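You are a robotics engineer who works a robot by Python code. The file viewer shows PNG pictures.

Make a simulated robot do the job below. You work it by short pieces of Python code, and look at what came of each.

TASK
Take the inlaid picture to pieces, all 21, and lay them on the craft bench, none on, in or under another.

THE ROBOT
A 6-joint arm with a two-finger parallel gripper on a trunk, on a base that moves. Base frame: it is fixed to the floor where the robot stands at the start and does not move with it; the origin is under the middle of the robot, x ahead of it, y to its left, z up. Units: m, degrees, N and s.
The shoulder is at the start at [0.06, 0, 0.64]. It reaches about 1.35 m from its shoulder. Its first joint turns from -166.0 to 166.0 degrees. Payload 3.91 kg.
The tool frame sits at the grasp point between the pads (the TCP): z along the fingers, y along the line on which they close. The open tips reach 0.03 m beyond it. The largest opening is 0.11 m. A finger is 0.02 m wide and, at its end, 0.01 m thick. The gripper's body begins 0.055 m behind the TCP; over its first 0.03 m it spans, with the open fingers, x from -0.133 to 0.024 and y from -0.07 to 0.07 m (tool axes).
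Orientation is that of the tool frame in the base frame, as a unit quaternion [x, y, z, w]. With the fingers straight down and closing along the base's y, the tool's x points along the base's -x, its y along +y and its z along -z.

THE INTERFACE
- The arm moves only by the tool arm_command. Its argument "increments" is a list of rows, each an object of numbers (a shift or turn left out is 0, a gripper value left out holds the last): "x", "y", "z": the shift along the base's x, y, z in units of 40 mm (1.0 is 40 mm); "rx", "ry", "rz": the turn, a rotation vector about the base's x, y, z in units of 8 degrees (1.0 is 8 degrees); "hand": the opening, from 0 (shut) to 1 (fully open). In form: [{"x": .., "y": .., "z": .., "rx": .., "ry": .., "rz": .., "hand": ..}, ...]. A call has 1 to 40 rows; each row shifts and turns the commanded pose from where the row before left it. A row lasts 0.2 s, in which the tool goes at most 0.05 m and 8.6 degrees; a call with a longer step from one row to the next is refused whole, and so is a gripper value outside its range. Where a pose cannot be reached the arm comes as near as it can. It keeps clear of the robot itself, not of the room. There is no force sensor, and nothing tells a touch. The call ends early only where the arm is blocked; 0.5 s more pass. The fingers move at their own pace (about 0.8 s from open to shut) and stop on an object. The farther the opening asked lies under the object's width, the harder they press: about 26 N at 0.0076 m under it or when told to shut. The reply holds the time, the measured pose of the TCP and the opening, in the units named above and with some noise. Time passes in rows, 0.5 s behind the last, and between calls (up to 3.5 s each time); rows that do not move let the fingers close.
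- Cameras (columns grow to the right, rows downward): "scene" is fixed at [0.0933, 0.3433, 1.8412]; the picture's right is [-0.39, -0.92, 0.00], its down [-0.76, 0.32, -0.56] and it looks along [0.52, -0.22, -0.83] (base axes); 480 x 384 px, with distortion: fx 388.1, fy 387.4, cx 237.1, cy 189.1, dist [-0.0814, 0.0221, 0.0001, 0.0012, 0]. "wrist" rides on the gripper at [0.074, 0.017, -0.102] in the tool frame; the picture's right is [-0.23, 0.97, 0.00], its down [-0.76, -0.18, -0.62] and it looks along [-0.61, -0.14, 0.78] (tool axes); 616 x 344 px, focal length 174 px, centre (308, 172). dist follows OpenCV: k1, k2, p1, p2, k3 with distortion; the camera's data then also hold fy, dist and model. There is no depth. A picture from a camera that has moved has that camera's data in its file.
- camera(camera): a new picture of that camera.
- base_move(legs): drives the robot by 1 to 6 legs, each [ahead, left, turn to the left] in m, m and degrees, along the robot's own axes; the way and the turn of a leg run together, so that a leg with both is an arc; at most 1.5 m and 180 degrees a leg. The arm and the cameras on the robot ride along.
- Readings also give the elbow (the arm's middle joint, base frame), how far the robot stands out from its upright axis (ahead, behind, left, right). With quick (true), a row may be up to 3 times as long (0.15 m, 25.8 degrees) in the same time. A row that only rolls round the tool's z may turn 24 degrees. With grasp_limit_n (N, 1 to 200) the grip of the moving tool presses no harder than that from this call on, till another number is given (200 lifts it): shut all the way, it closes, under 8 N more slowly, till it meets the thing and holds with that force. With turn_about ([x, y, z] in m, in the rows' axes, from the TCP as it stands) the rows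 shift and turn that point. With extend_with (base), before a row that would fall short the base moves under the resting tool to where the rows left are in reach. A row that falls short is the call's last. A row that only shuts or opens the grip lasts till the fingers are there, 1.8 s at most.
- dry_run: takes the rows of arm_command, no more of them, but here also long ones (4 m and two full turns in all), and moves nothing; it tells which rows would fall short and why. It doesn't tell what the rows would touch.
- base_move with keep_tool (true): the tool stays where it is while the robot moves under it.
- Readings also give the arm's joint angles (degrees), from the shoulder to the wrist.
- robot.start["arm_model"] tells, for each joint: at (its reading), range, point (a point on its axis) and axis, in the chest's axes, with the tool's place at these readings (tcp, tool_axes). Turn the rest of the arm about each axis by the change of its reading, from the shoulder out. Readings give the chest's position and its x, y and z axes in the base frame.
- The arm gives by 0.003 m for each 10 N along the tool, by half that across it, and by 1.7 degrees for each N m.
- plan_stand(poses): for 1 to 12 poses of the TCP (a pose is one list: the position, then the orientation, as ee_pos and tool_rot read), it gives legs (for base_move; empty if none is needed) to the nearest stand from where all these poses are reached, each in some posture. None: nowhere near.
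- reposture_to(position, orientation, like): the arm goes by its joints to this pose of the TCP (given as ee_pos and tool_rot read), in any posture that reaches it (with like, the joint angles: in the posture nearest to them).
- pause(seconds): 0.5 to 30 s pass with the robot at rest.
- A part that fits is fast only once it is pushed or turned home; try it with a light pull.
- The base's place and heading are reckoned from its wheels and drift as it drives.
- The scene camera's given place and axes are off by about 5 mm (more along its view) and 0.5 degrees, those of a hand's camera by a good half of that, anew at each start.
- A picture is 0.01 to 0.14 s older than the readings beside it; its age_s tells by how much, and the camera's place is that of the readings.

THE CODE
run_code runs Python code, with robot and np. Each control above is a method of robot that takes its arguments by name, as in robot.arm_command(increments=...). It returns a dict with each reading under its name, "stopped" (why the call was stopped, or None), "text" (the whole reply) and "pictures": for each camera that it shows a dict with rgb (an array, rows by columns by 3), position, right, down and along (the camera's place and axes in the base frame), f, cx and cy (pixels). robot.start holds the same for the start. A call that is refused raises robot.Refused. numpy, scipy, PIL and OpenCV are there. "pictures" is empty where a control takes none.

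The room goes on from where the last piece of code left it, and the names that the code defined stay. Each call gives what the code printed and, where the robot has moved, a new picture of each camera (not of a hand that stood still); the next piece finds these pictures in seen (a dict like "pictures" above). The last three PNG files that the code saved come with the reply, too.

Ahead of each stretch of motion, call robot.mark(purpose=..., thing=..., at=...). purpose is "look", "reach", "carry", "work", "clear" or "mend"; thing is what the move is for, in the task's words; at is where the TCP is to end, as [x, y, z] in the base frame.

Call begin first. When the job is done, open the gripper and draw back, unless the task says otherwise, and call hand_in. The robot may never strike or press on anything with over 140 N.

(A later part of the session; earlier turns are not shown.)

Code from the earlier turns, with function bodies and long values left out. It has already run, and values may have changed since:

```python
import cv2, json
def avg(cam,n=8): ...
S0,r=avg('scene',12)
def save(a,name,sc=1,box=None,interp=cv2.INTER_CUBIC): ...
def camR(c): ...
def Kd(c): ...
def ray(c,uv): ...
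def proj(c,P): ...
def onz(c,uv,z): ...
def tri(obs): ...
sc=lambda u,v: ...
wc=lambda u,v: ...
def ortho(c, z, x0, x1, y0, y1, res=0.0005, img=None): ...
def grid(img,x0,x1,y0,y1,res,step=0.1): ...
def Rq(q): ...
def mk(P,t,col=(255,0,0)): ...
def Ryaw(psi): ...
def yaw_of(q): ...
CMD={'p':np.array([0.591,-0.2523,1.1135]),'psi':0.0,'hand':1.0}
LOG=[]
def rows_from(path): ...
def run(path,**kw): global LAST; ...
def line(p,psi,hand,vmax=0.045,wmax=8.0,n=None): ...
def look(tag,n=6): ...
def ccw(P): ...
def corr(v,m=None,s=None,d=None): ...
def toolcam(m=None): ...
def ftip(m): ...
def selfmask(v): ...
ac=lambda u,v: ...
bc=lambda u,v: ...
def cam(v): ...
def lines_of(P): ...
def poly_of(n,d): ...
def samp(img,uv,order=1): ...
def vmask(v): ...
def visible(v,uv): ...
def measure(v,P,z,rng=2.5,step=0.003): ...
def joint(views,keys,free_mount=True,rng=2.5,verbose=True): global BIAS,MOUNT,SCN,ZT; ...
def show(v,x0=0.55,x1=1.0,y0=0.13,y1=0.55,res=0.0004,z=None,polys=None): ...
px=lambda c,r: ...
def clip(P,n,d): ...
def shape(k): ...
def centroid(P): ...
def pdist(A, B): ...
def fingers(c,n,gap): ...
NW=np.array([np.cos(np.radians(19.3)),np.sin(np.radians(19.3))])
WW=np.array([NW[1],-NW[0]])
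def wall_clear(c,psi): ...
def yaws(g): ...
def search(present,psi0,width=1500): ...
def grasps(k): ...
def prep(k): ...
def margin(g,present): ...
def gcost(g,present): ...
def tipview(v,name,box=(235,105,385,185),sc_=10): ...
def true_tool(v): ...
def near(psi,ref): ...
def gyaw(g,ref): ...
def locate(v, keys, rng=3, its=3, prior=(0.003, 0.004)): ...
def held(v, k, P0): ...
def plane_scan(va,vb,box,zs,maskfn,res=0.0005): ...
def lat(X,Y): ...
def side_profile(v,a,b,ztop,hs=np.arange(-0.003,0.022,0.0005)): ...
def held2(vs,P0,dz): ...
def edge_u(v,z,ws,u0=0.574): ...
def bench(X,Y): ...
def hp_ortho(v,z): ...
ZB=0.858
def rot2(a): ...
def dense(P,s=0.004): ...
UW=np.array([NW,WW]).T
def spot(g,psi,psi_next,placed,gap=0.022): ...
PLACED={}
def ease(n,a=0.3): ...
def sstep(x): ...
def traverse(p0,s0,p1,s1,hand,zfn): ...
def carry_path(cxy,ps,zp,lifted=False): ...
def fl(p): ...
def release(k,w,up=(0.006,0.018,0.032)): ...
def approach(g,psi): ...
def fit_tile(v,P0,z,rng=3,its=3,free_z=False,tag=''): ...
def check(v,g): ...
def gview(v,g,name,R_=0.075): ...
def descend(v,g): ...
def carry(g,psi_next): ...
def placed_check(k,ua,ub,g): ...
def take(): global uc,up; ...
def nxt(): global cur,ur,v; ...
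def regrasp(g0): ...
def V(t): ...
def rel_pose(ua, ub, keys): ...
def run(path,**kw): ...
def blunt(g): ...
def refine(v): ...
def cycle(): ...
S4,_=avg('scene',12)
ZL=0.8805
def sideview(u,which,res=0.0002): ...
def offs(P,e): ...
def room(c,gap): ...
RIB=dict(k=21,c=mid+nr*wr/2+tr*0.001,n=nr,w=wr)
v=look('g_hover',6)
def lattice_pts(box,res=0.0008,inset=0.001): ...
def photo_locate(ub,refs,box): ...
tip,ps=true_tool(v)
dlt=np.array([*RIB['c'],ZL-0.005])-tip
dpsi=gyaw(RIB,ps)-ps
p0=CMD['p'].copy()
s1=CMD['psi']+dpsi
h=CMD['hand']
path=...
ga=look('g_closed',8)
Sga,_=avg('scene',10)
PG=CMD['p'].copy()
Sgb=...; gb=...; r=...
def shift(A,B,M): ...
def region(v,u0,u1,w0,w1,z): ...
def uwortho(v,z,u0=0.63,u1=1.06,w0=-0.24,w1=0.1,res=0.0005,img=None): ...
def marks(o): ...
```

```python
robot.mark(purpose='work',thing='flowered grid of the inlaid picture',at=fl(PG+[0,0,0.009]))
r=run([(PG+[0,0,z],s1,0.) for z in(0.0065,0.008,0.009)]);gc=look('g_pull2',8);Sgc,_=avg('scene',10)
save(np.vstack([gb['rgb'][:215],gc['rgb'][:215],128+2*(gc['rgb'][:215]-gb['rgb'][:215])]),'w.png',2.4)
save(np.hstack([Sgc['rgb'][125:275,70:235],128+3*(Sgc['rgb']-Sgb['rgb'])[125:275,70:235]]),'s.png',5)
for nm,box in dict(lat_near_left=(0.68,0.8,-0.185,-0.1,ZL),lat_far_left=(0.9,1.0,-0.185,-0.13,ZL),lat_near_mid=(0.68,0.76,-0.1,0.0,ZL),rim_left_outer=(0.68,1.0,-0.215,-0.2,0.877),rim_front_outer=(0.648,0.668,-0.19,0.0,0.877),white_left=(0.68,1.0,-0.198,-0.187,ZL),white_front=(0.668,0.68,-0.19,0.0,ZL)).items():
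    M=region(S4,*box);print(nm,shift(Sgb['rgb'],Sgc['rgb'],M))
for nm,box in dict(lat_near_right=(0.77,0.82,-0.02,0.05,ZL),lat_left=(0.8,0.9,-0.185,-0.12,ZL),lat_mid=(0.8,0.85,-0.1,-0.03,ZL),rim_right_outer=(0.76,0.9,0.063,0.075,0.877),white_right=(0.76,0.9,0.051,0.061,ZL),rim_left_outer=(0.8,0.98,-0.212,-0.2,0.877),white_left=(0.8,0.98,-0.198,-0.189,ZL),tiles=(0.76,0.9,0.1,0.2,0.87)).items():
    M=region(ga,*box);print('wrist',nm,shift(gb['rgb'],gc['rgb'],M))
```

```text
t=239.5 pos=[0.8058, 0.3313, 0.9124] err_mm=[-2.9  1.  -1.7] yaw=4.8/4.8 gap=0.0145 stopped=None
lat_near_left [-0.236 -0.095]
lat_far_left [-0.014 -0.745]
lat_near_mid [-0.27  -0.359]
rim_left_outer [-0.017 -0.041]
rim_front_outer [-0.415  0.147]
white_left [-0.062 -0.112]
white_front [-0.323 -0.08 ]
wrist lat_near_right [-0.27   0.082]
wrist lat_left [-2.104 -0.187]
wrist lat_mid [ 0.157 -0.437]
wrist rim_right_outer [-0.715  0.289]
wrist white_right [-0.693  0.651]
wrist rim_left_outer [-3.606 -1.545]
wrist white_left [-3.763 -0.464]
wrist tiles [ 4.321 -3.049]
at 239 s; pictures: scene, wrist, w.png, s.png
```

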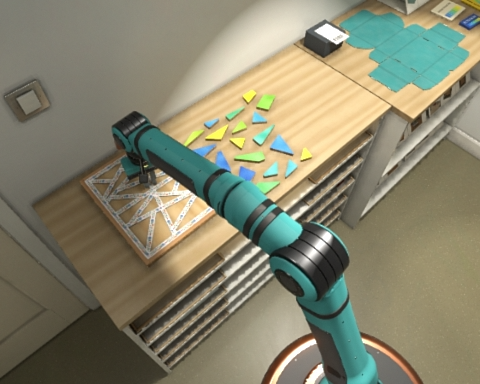

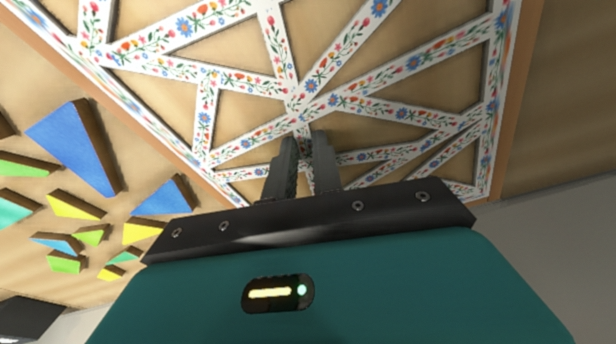

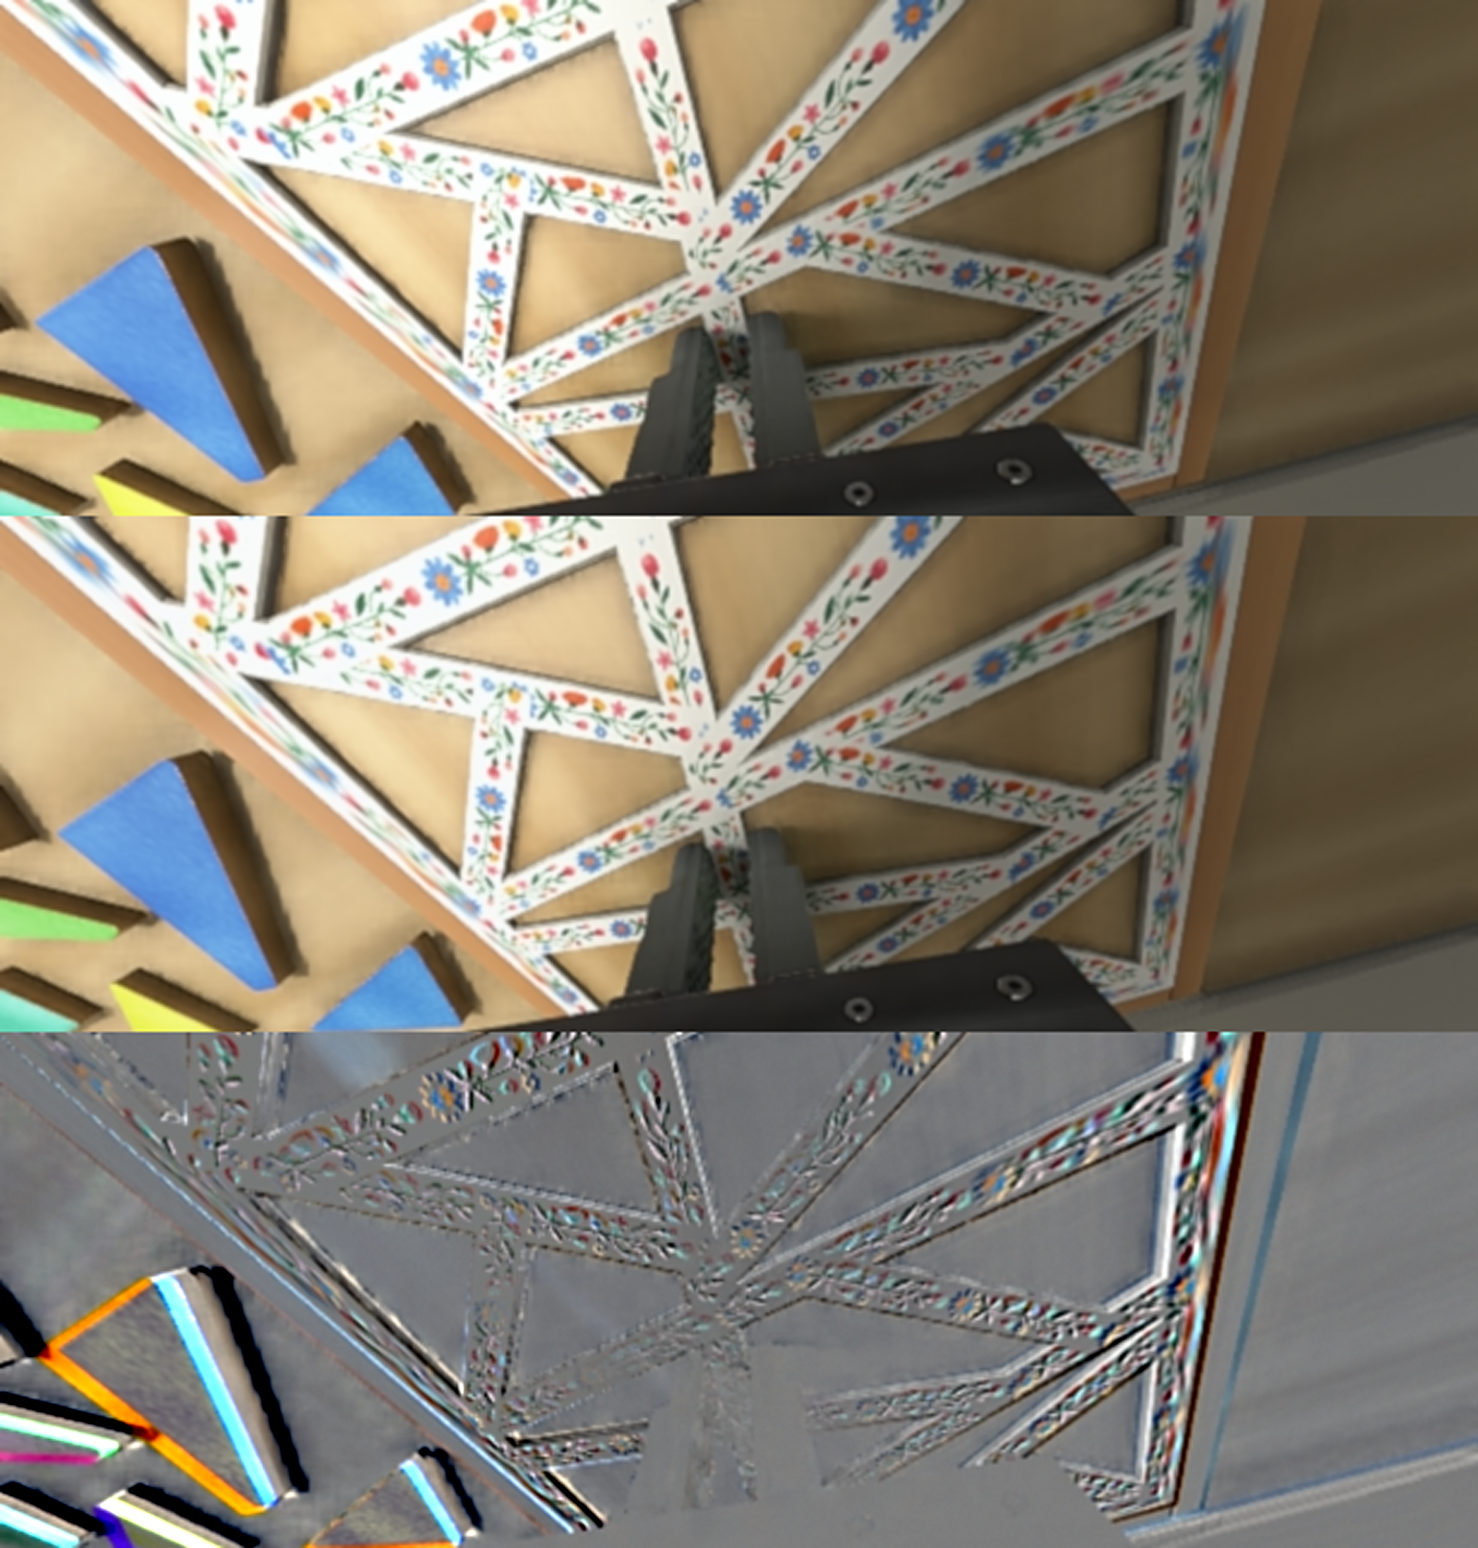

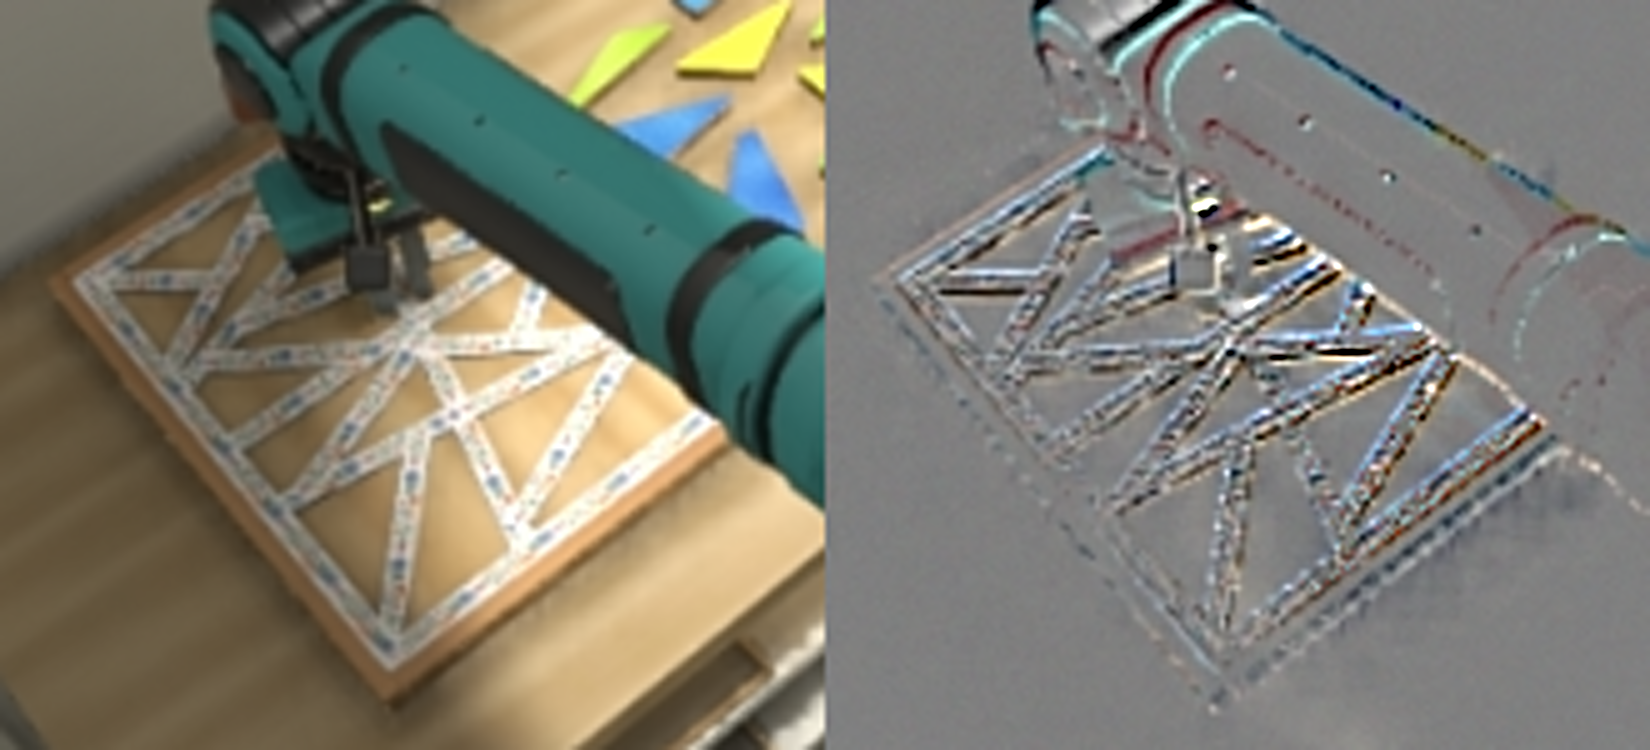

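```python
robot.mark(purpose='work',thing='board of the inlaid picture',at=fl(PG+[0,0,0.0005]))
r=run([(PG+[0,0,z],s1,0.) for z in(0.007,0.0045,0.002,0.0005)]);gd=look('g_down',6)
print('tiles vs before the pull',shift(ga['rgb'],gd['rgb'],region(ga,0.76,0.9,0.1,0.2,0.87)))
p0=CMD['p'].copy();h=0.019/0.1103
path=[(p0,s1,h),(p0+[0,0,0.006],s1,h),(p0+[0,0,0.02],s1,h)]
pa=p0+[0,0,0.02];pe=np.array([0.60,0.36,1.09])
for u in ease(9):
    q=pa+(pe-pa)*np.array([u**1.3,u**1.3,1-(1-u)**1.6]);path.append((q,s1,h if q[2]<pa[2]+0.01 else 1.0))
robot.mark(purpose='clear',thing='board of the inlaid picture',at=fl(pe))
r=run(path)
SF,_=avg('scene',12);SF['d']=np.zeros(6);wf=look('final',6)
FIN={}
for k in PLACED:
    o=fit_tile(SF,PLACED[k],ZB+0.012,rng=3);FIN[k]=PLACED[k] if o is None else o[2]
    print(k,None if o is None else (np.round(o[0][:3]*[1000,1000,57.3],1).tolist(),int(o[1].sum())),'nearest mm',round(min(pdist(FIN[k],PLACED[j]) for j in PLACED if j!=k)*1000),'from front edge',round(((FIN[k]@NW).min()-0.582)*1000),'from board',round(((FIN[k]@WW).min()-0.068)*1000))
save(show(SF,0.5,1.15,-0.3,0.6,0.0006,z=ZB+0.012,polys=PLACED),'o1.png')
save(marks(uwortho(wf,ZL)),'o2.png')
```

```text
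t=240.4 pos=[0.8064, 0.3327, 0.9062] err_mm=[-2.3  2.4  0.6] yaw=5.0/4.8 gap=0.0145 stopped=None
tiles vs before the pull [ 1.008 -0.362]
t=243.6 pos=[0.5975, 0.3622, 1.0919] err_mm=[-2.5  2.2  1.9] yaw=4.6/4.8 gap=0.1099 stopped=None
18 ([0.4, 0.4, -0.5], 72) nearest mm 24 from front edge 69 from board 38
20 ([1.3, 0.1, 0.1], 80) nearest mm 22 from front edge 168 from board 37
17 ([2.2, 1.2, -0.2], 61) nearest mm 22 from front edge 265 from board 37
6 ([3.1, -1.4, 1.6], 37) nearest mm 20 from front edge 339 from board 42
4 ([1.7, -1.0, 1.5], 49) nearest mm 20 from front edge 289 from board 131
9 ([0.5, 3.0, -0.4], 61) nearest mm 20 from front edge 131 from board 139
5 ([0.0, -0.4, 0.5], 35) nearest mm 23 from front edge 211 from board 187
13 ([0.5, 2.1, 0.3], 48) nearest mm 22 from front edge 34 from board 121
16 ([1.5, 0.3, -1.0], 22) nearest mm 23 from front edge 355 from board 170
11 ([-1.4, 2.6, 0.5], 41) nearest mm 22 from front edge 61 from board 165
7 ([1.5, 0.4, 1.9], 29) nearest mm 23 from front edge 269 from board 213
14 ([0.4, 1.9, -0.7], 55) nearest mm 24 from front edge 180 from board 245
15 ([-1.6, 0.6, 0.0], 35) nearest mm 23 from front edge 36 from board 213
19 ([-0.5, 1.2, -0.1], 61) nearest mm 23 from front edge 84 from board 260
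12 ([0.8, -1.1, 0.1], 36) nearest mm 22 from front edge 242 from board 296
8 ([1.3, -2.6, 0.0], 64) nearest mm 26 from front edge 281 from board 358
10 ([2.8, -1.4, -0.3], 32) nearest mm 23 from front edge 335 from board 246
1 ([2.2, -1.0, 0.1], 42) nearest mm 27 from front edge 353 from board 351
2 ([1.6, -0.4, -2.4], 13) nearest mm 25 from front edge 33 from board 57
3 ([-2.7, 0.3, 0.5], 13) nearest mm 23 from front edge 33 from board 296
at 244 s; pictures: scene, wrist, o1.png, o2.png
```

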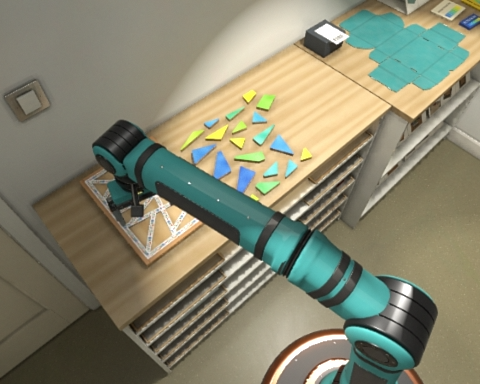

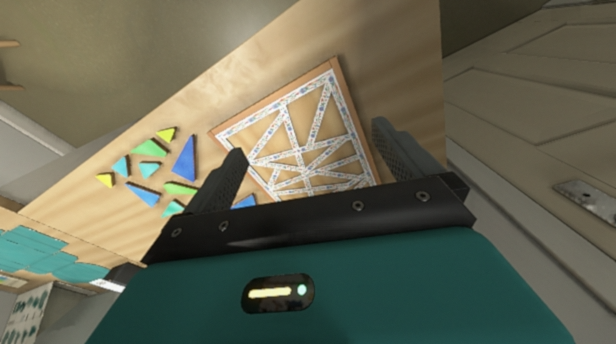

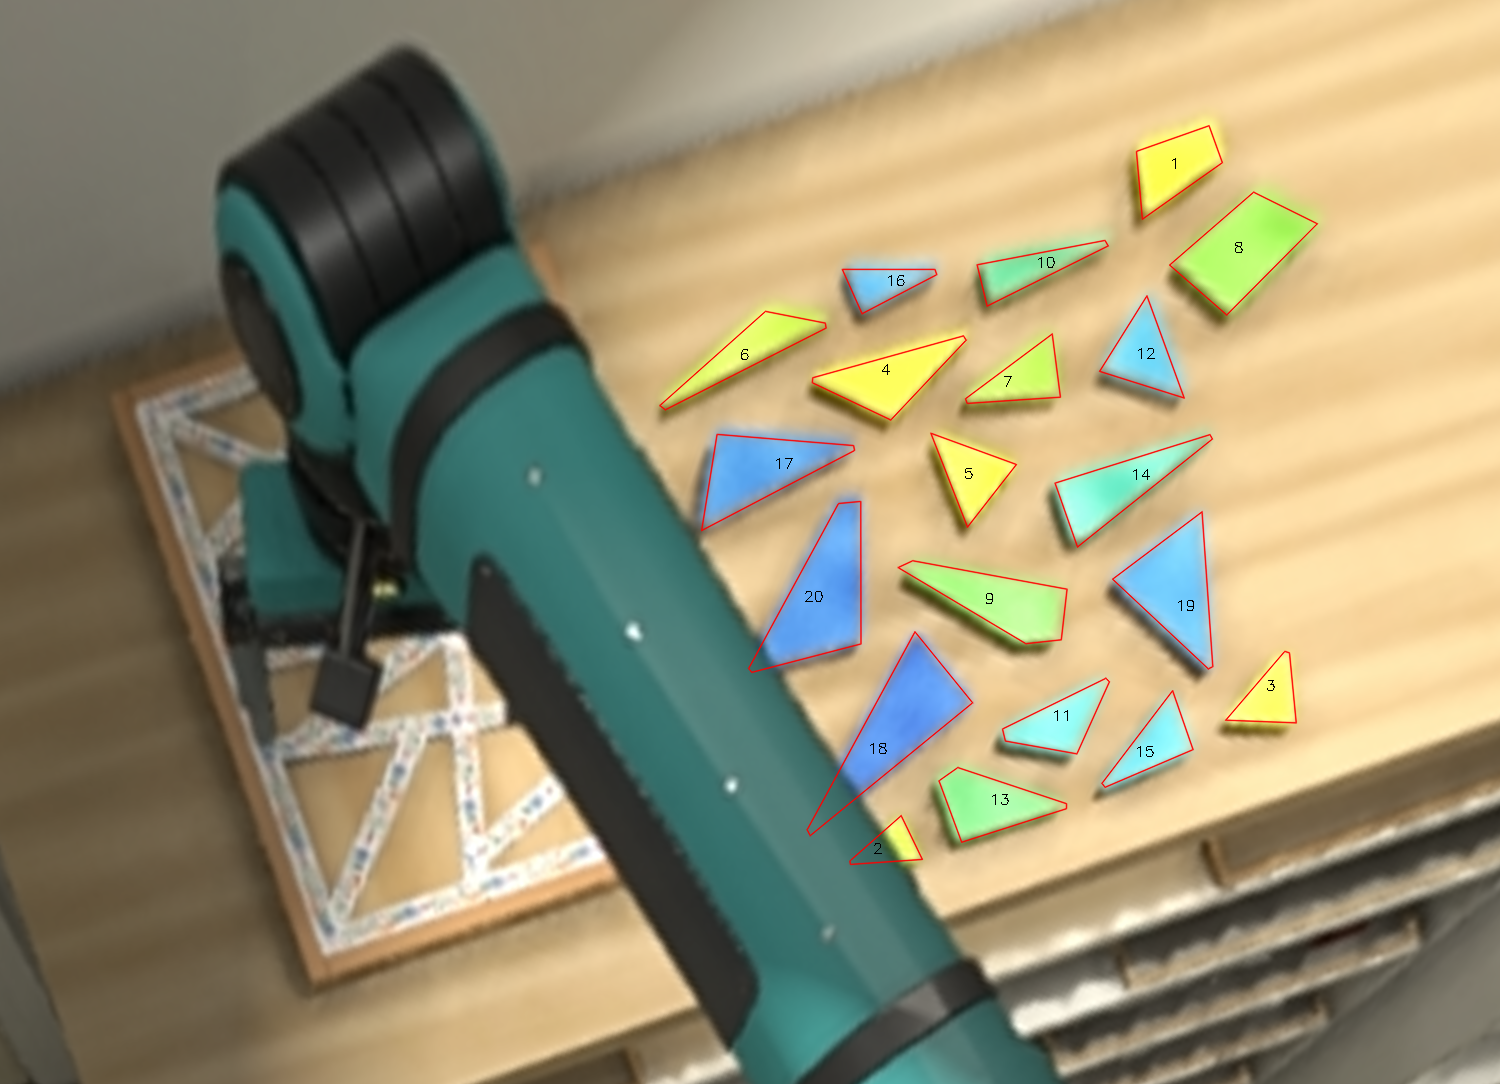

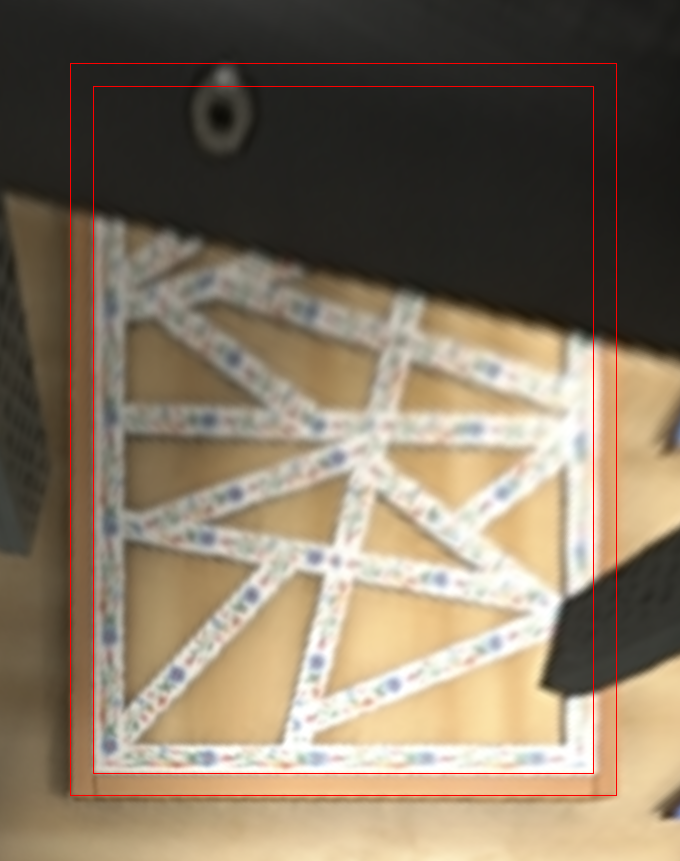

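Request:
hand_in()

```text
Handed in.
```

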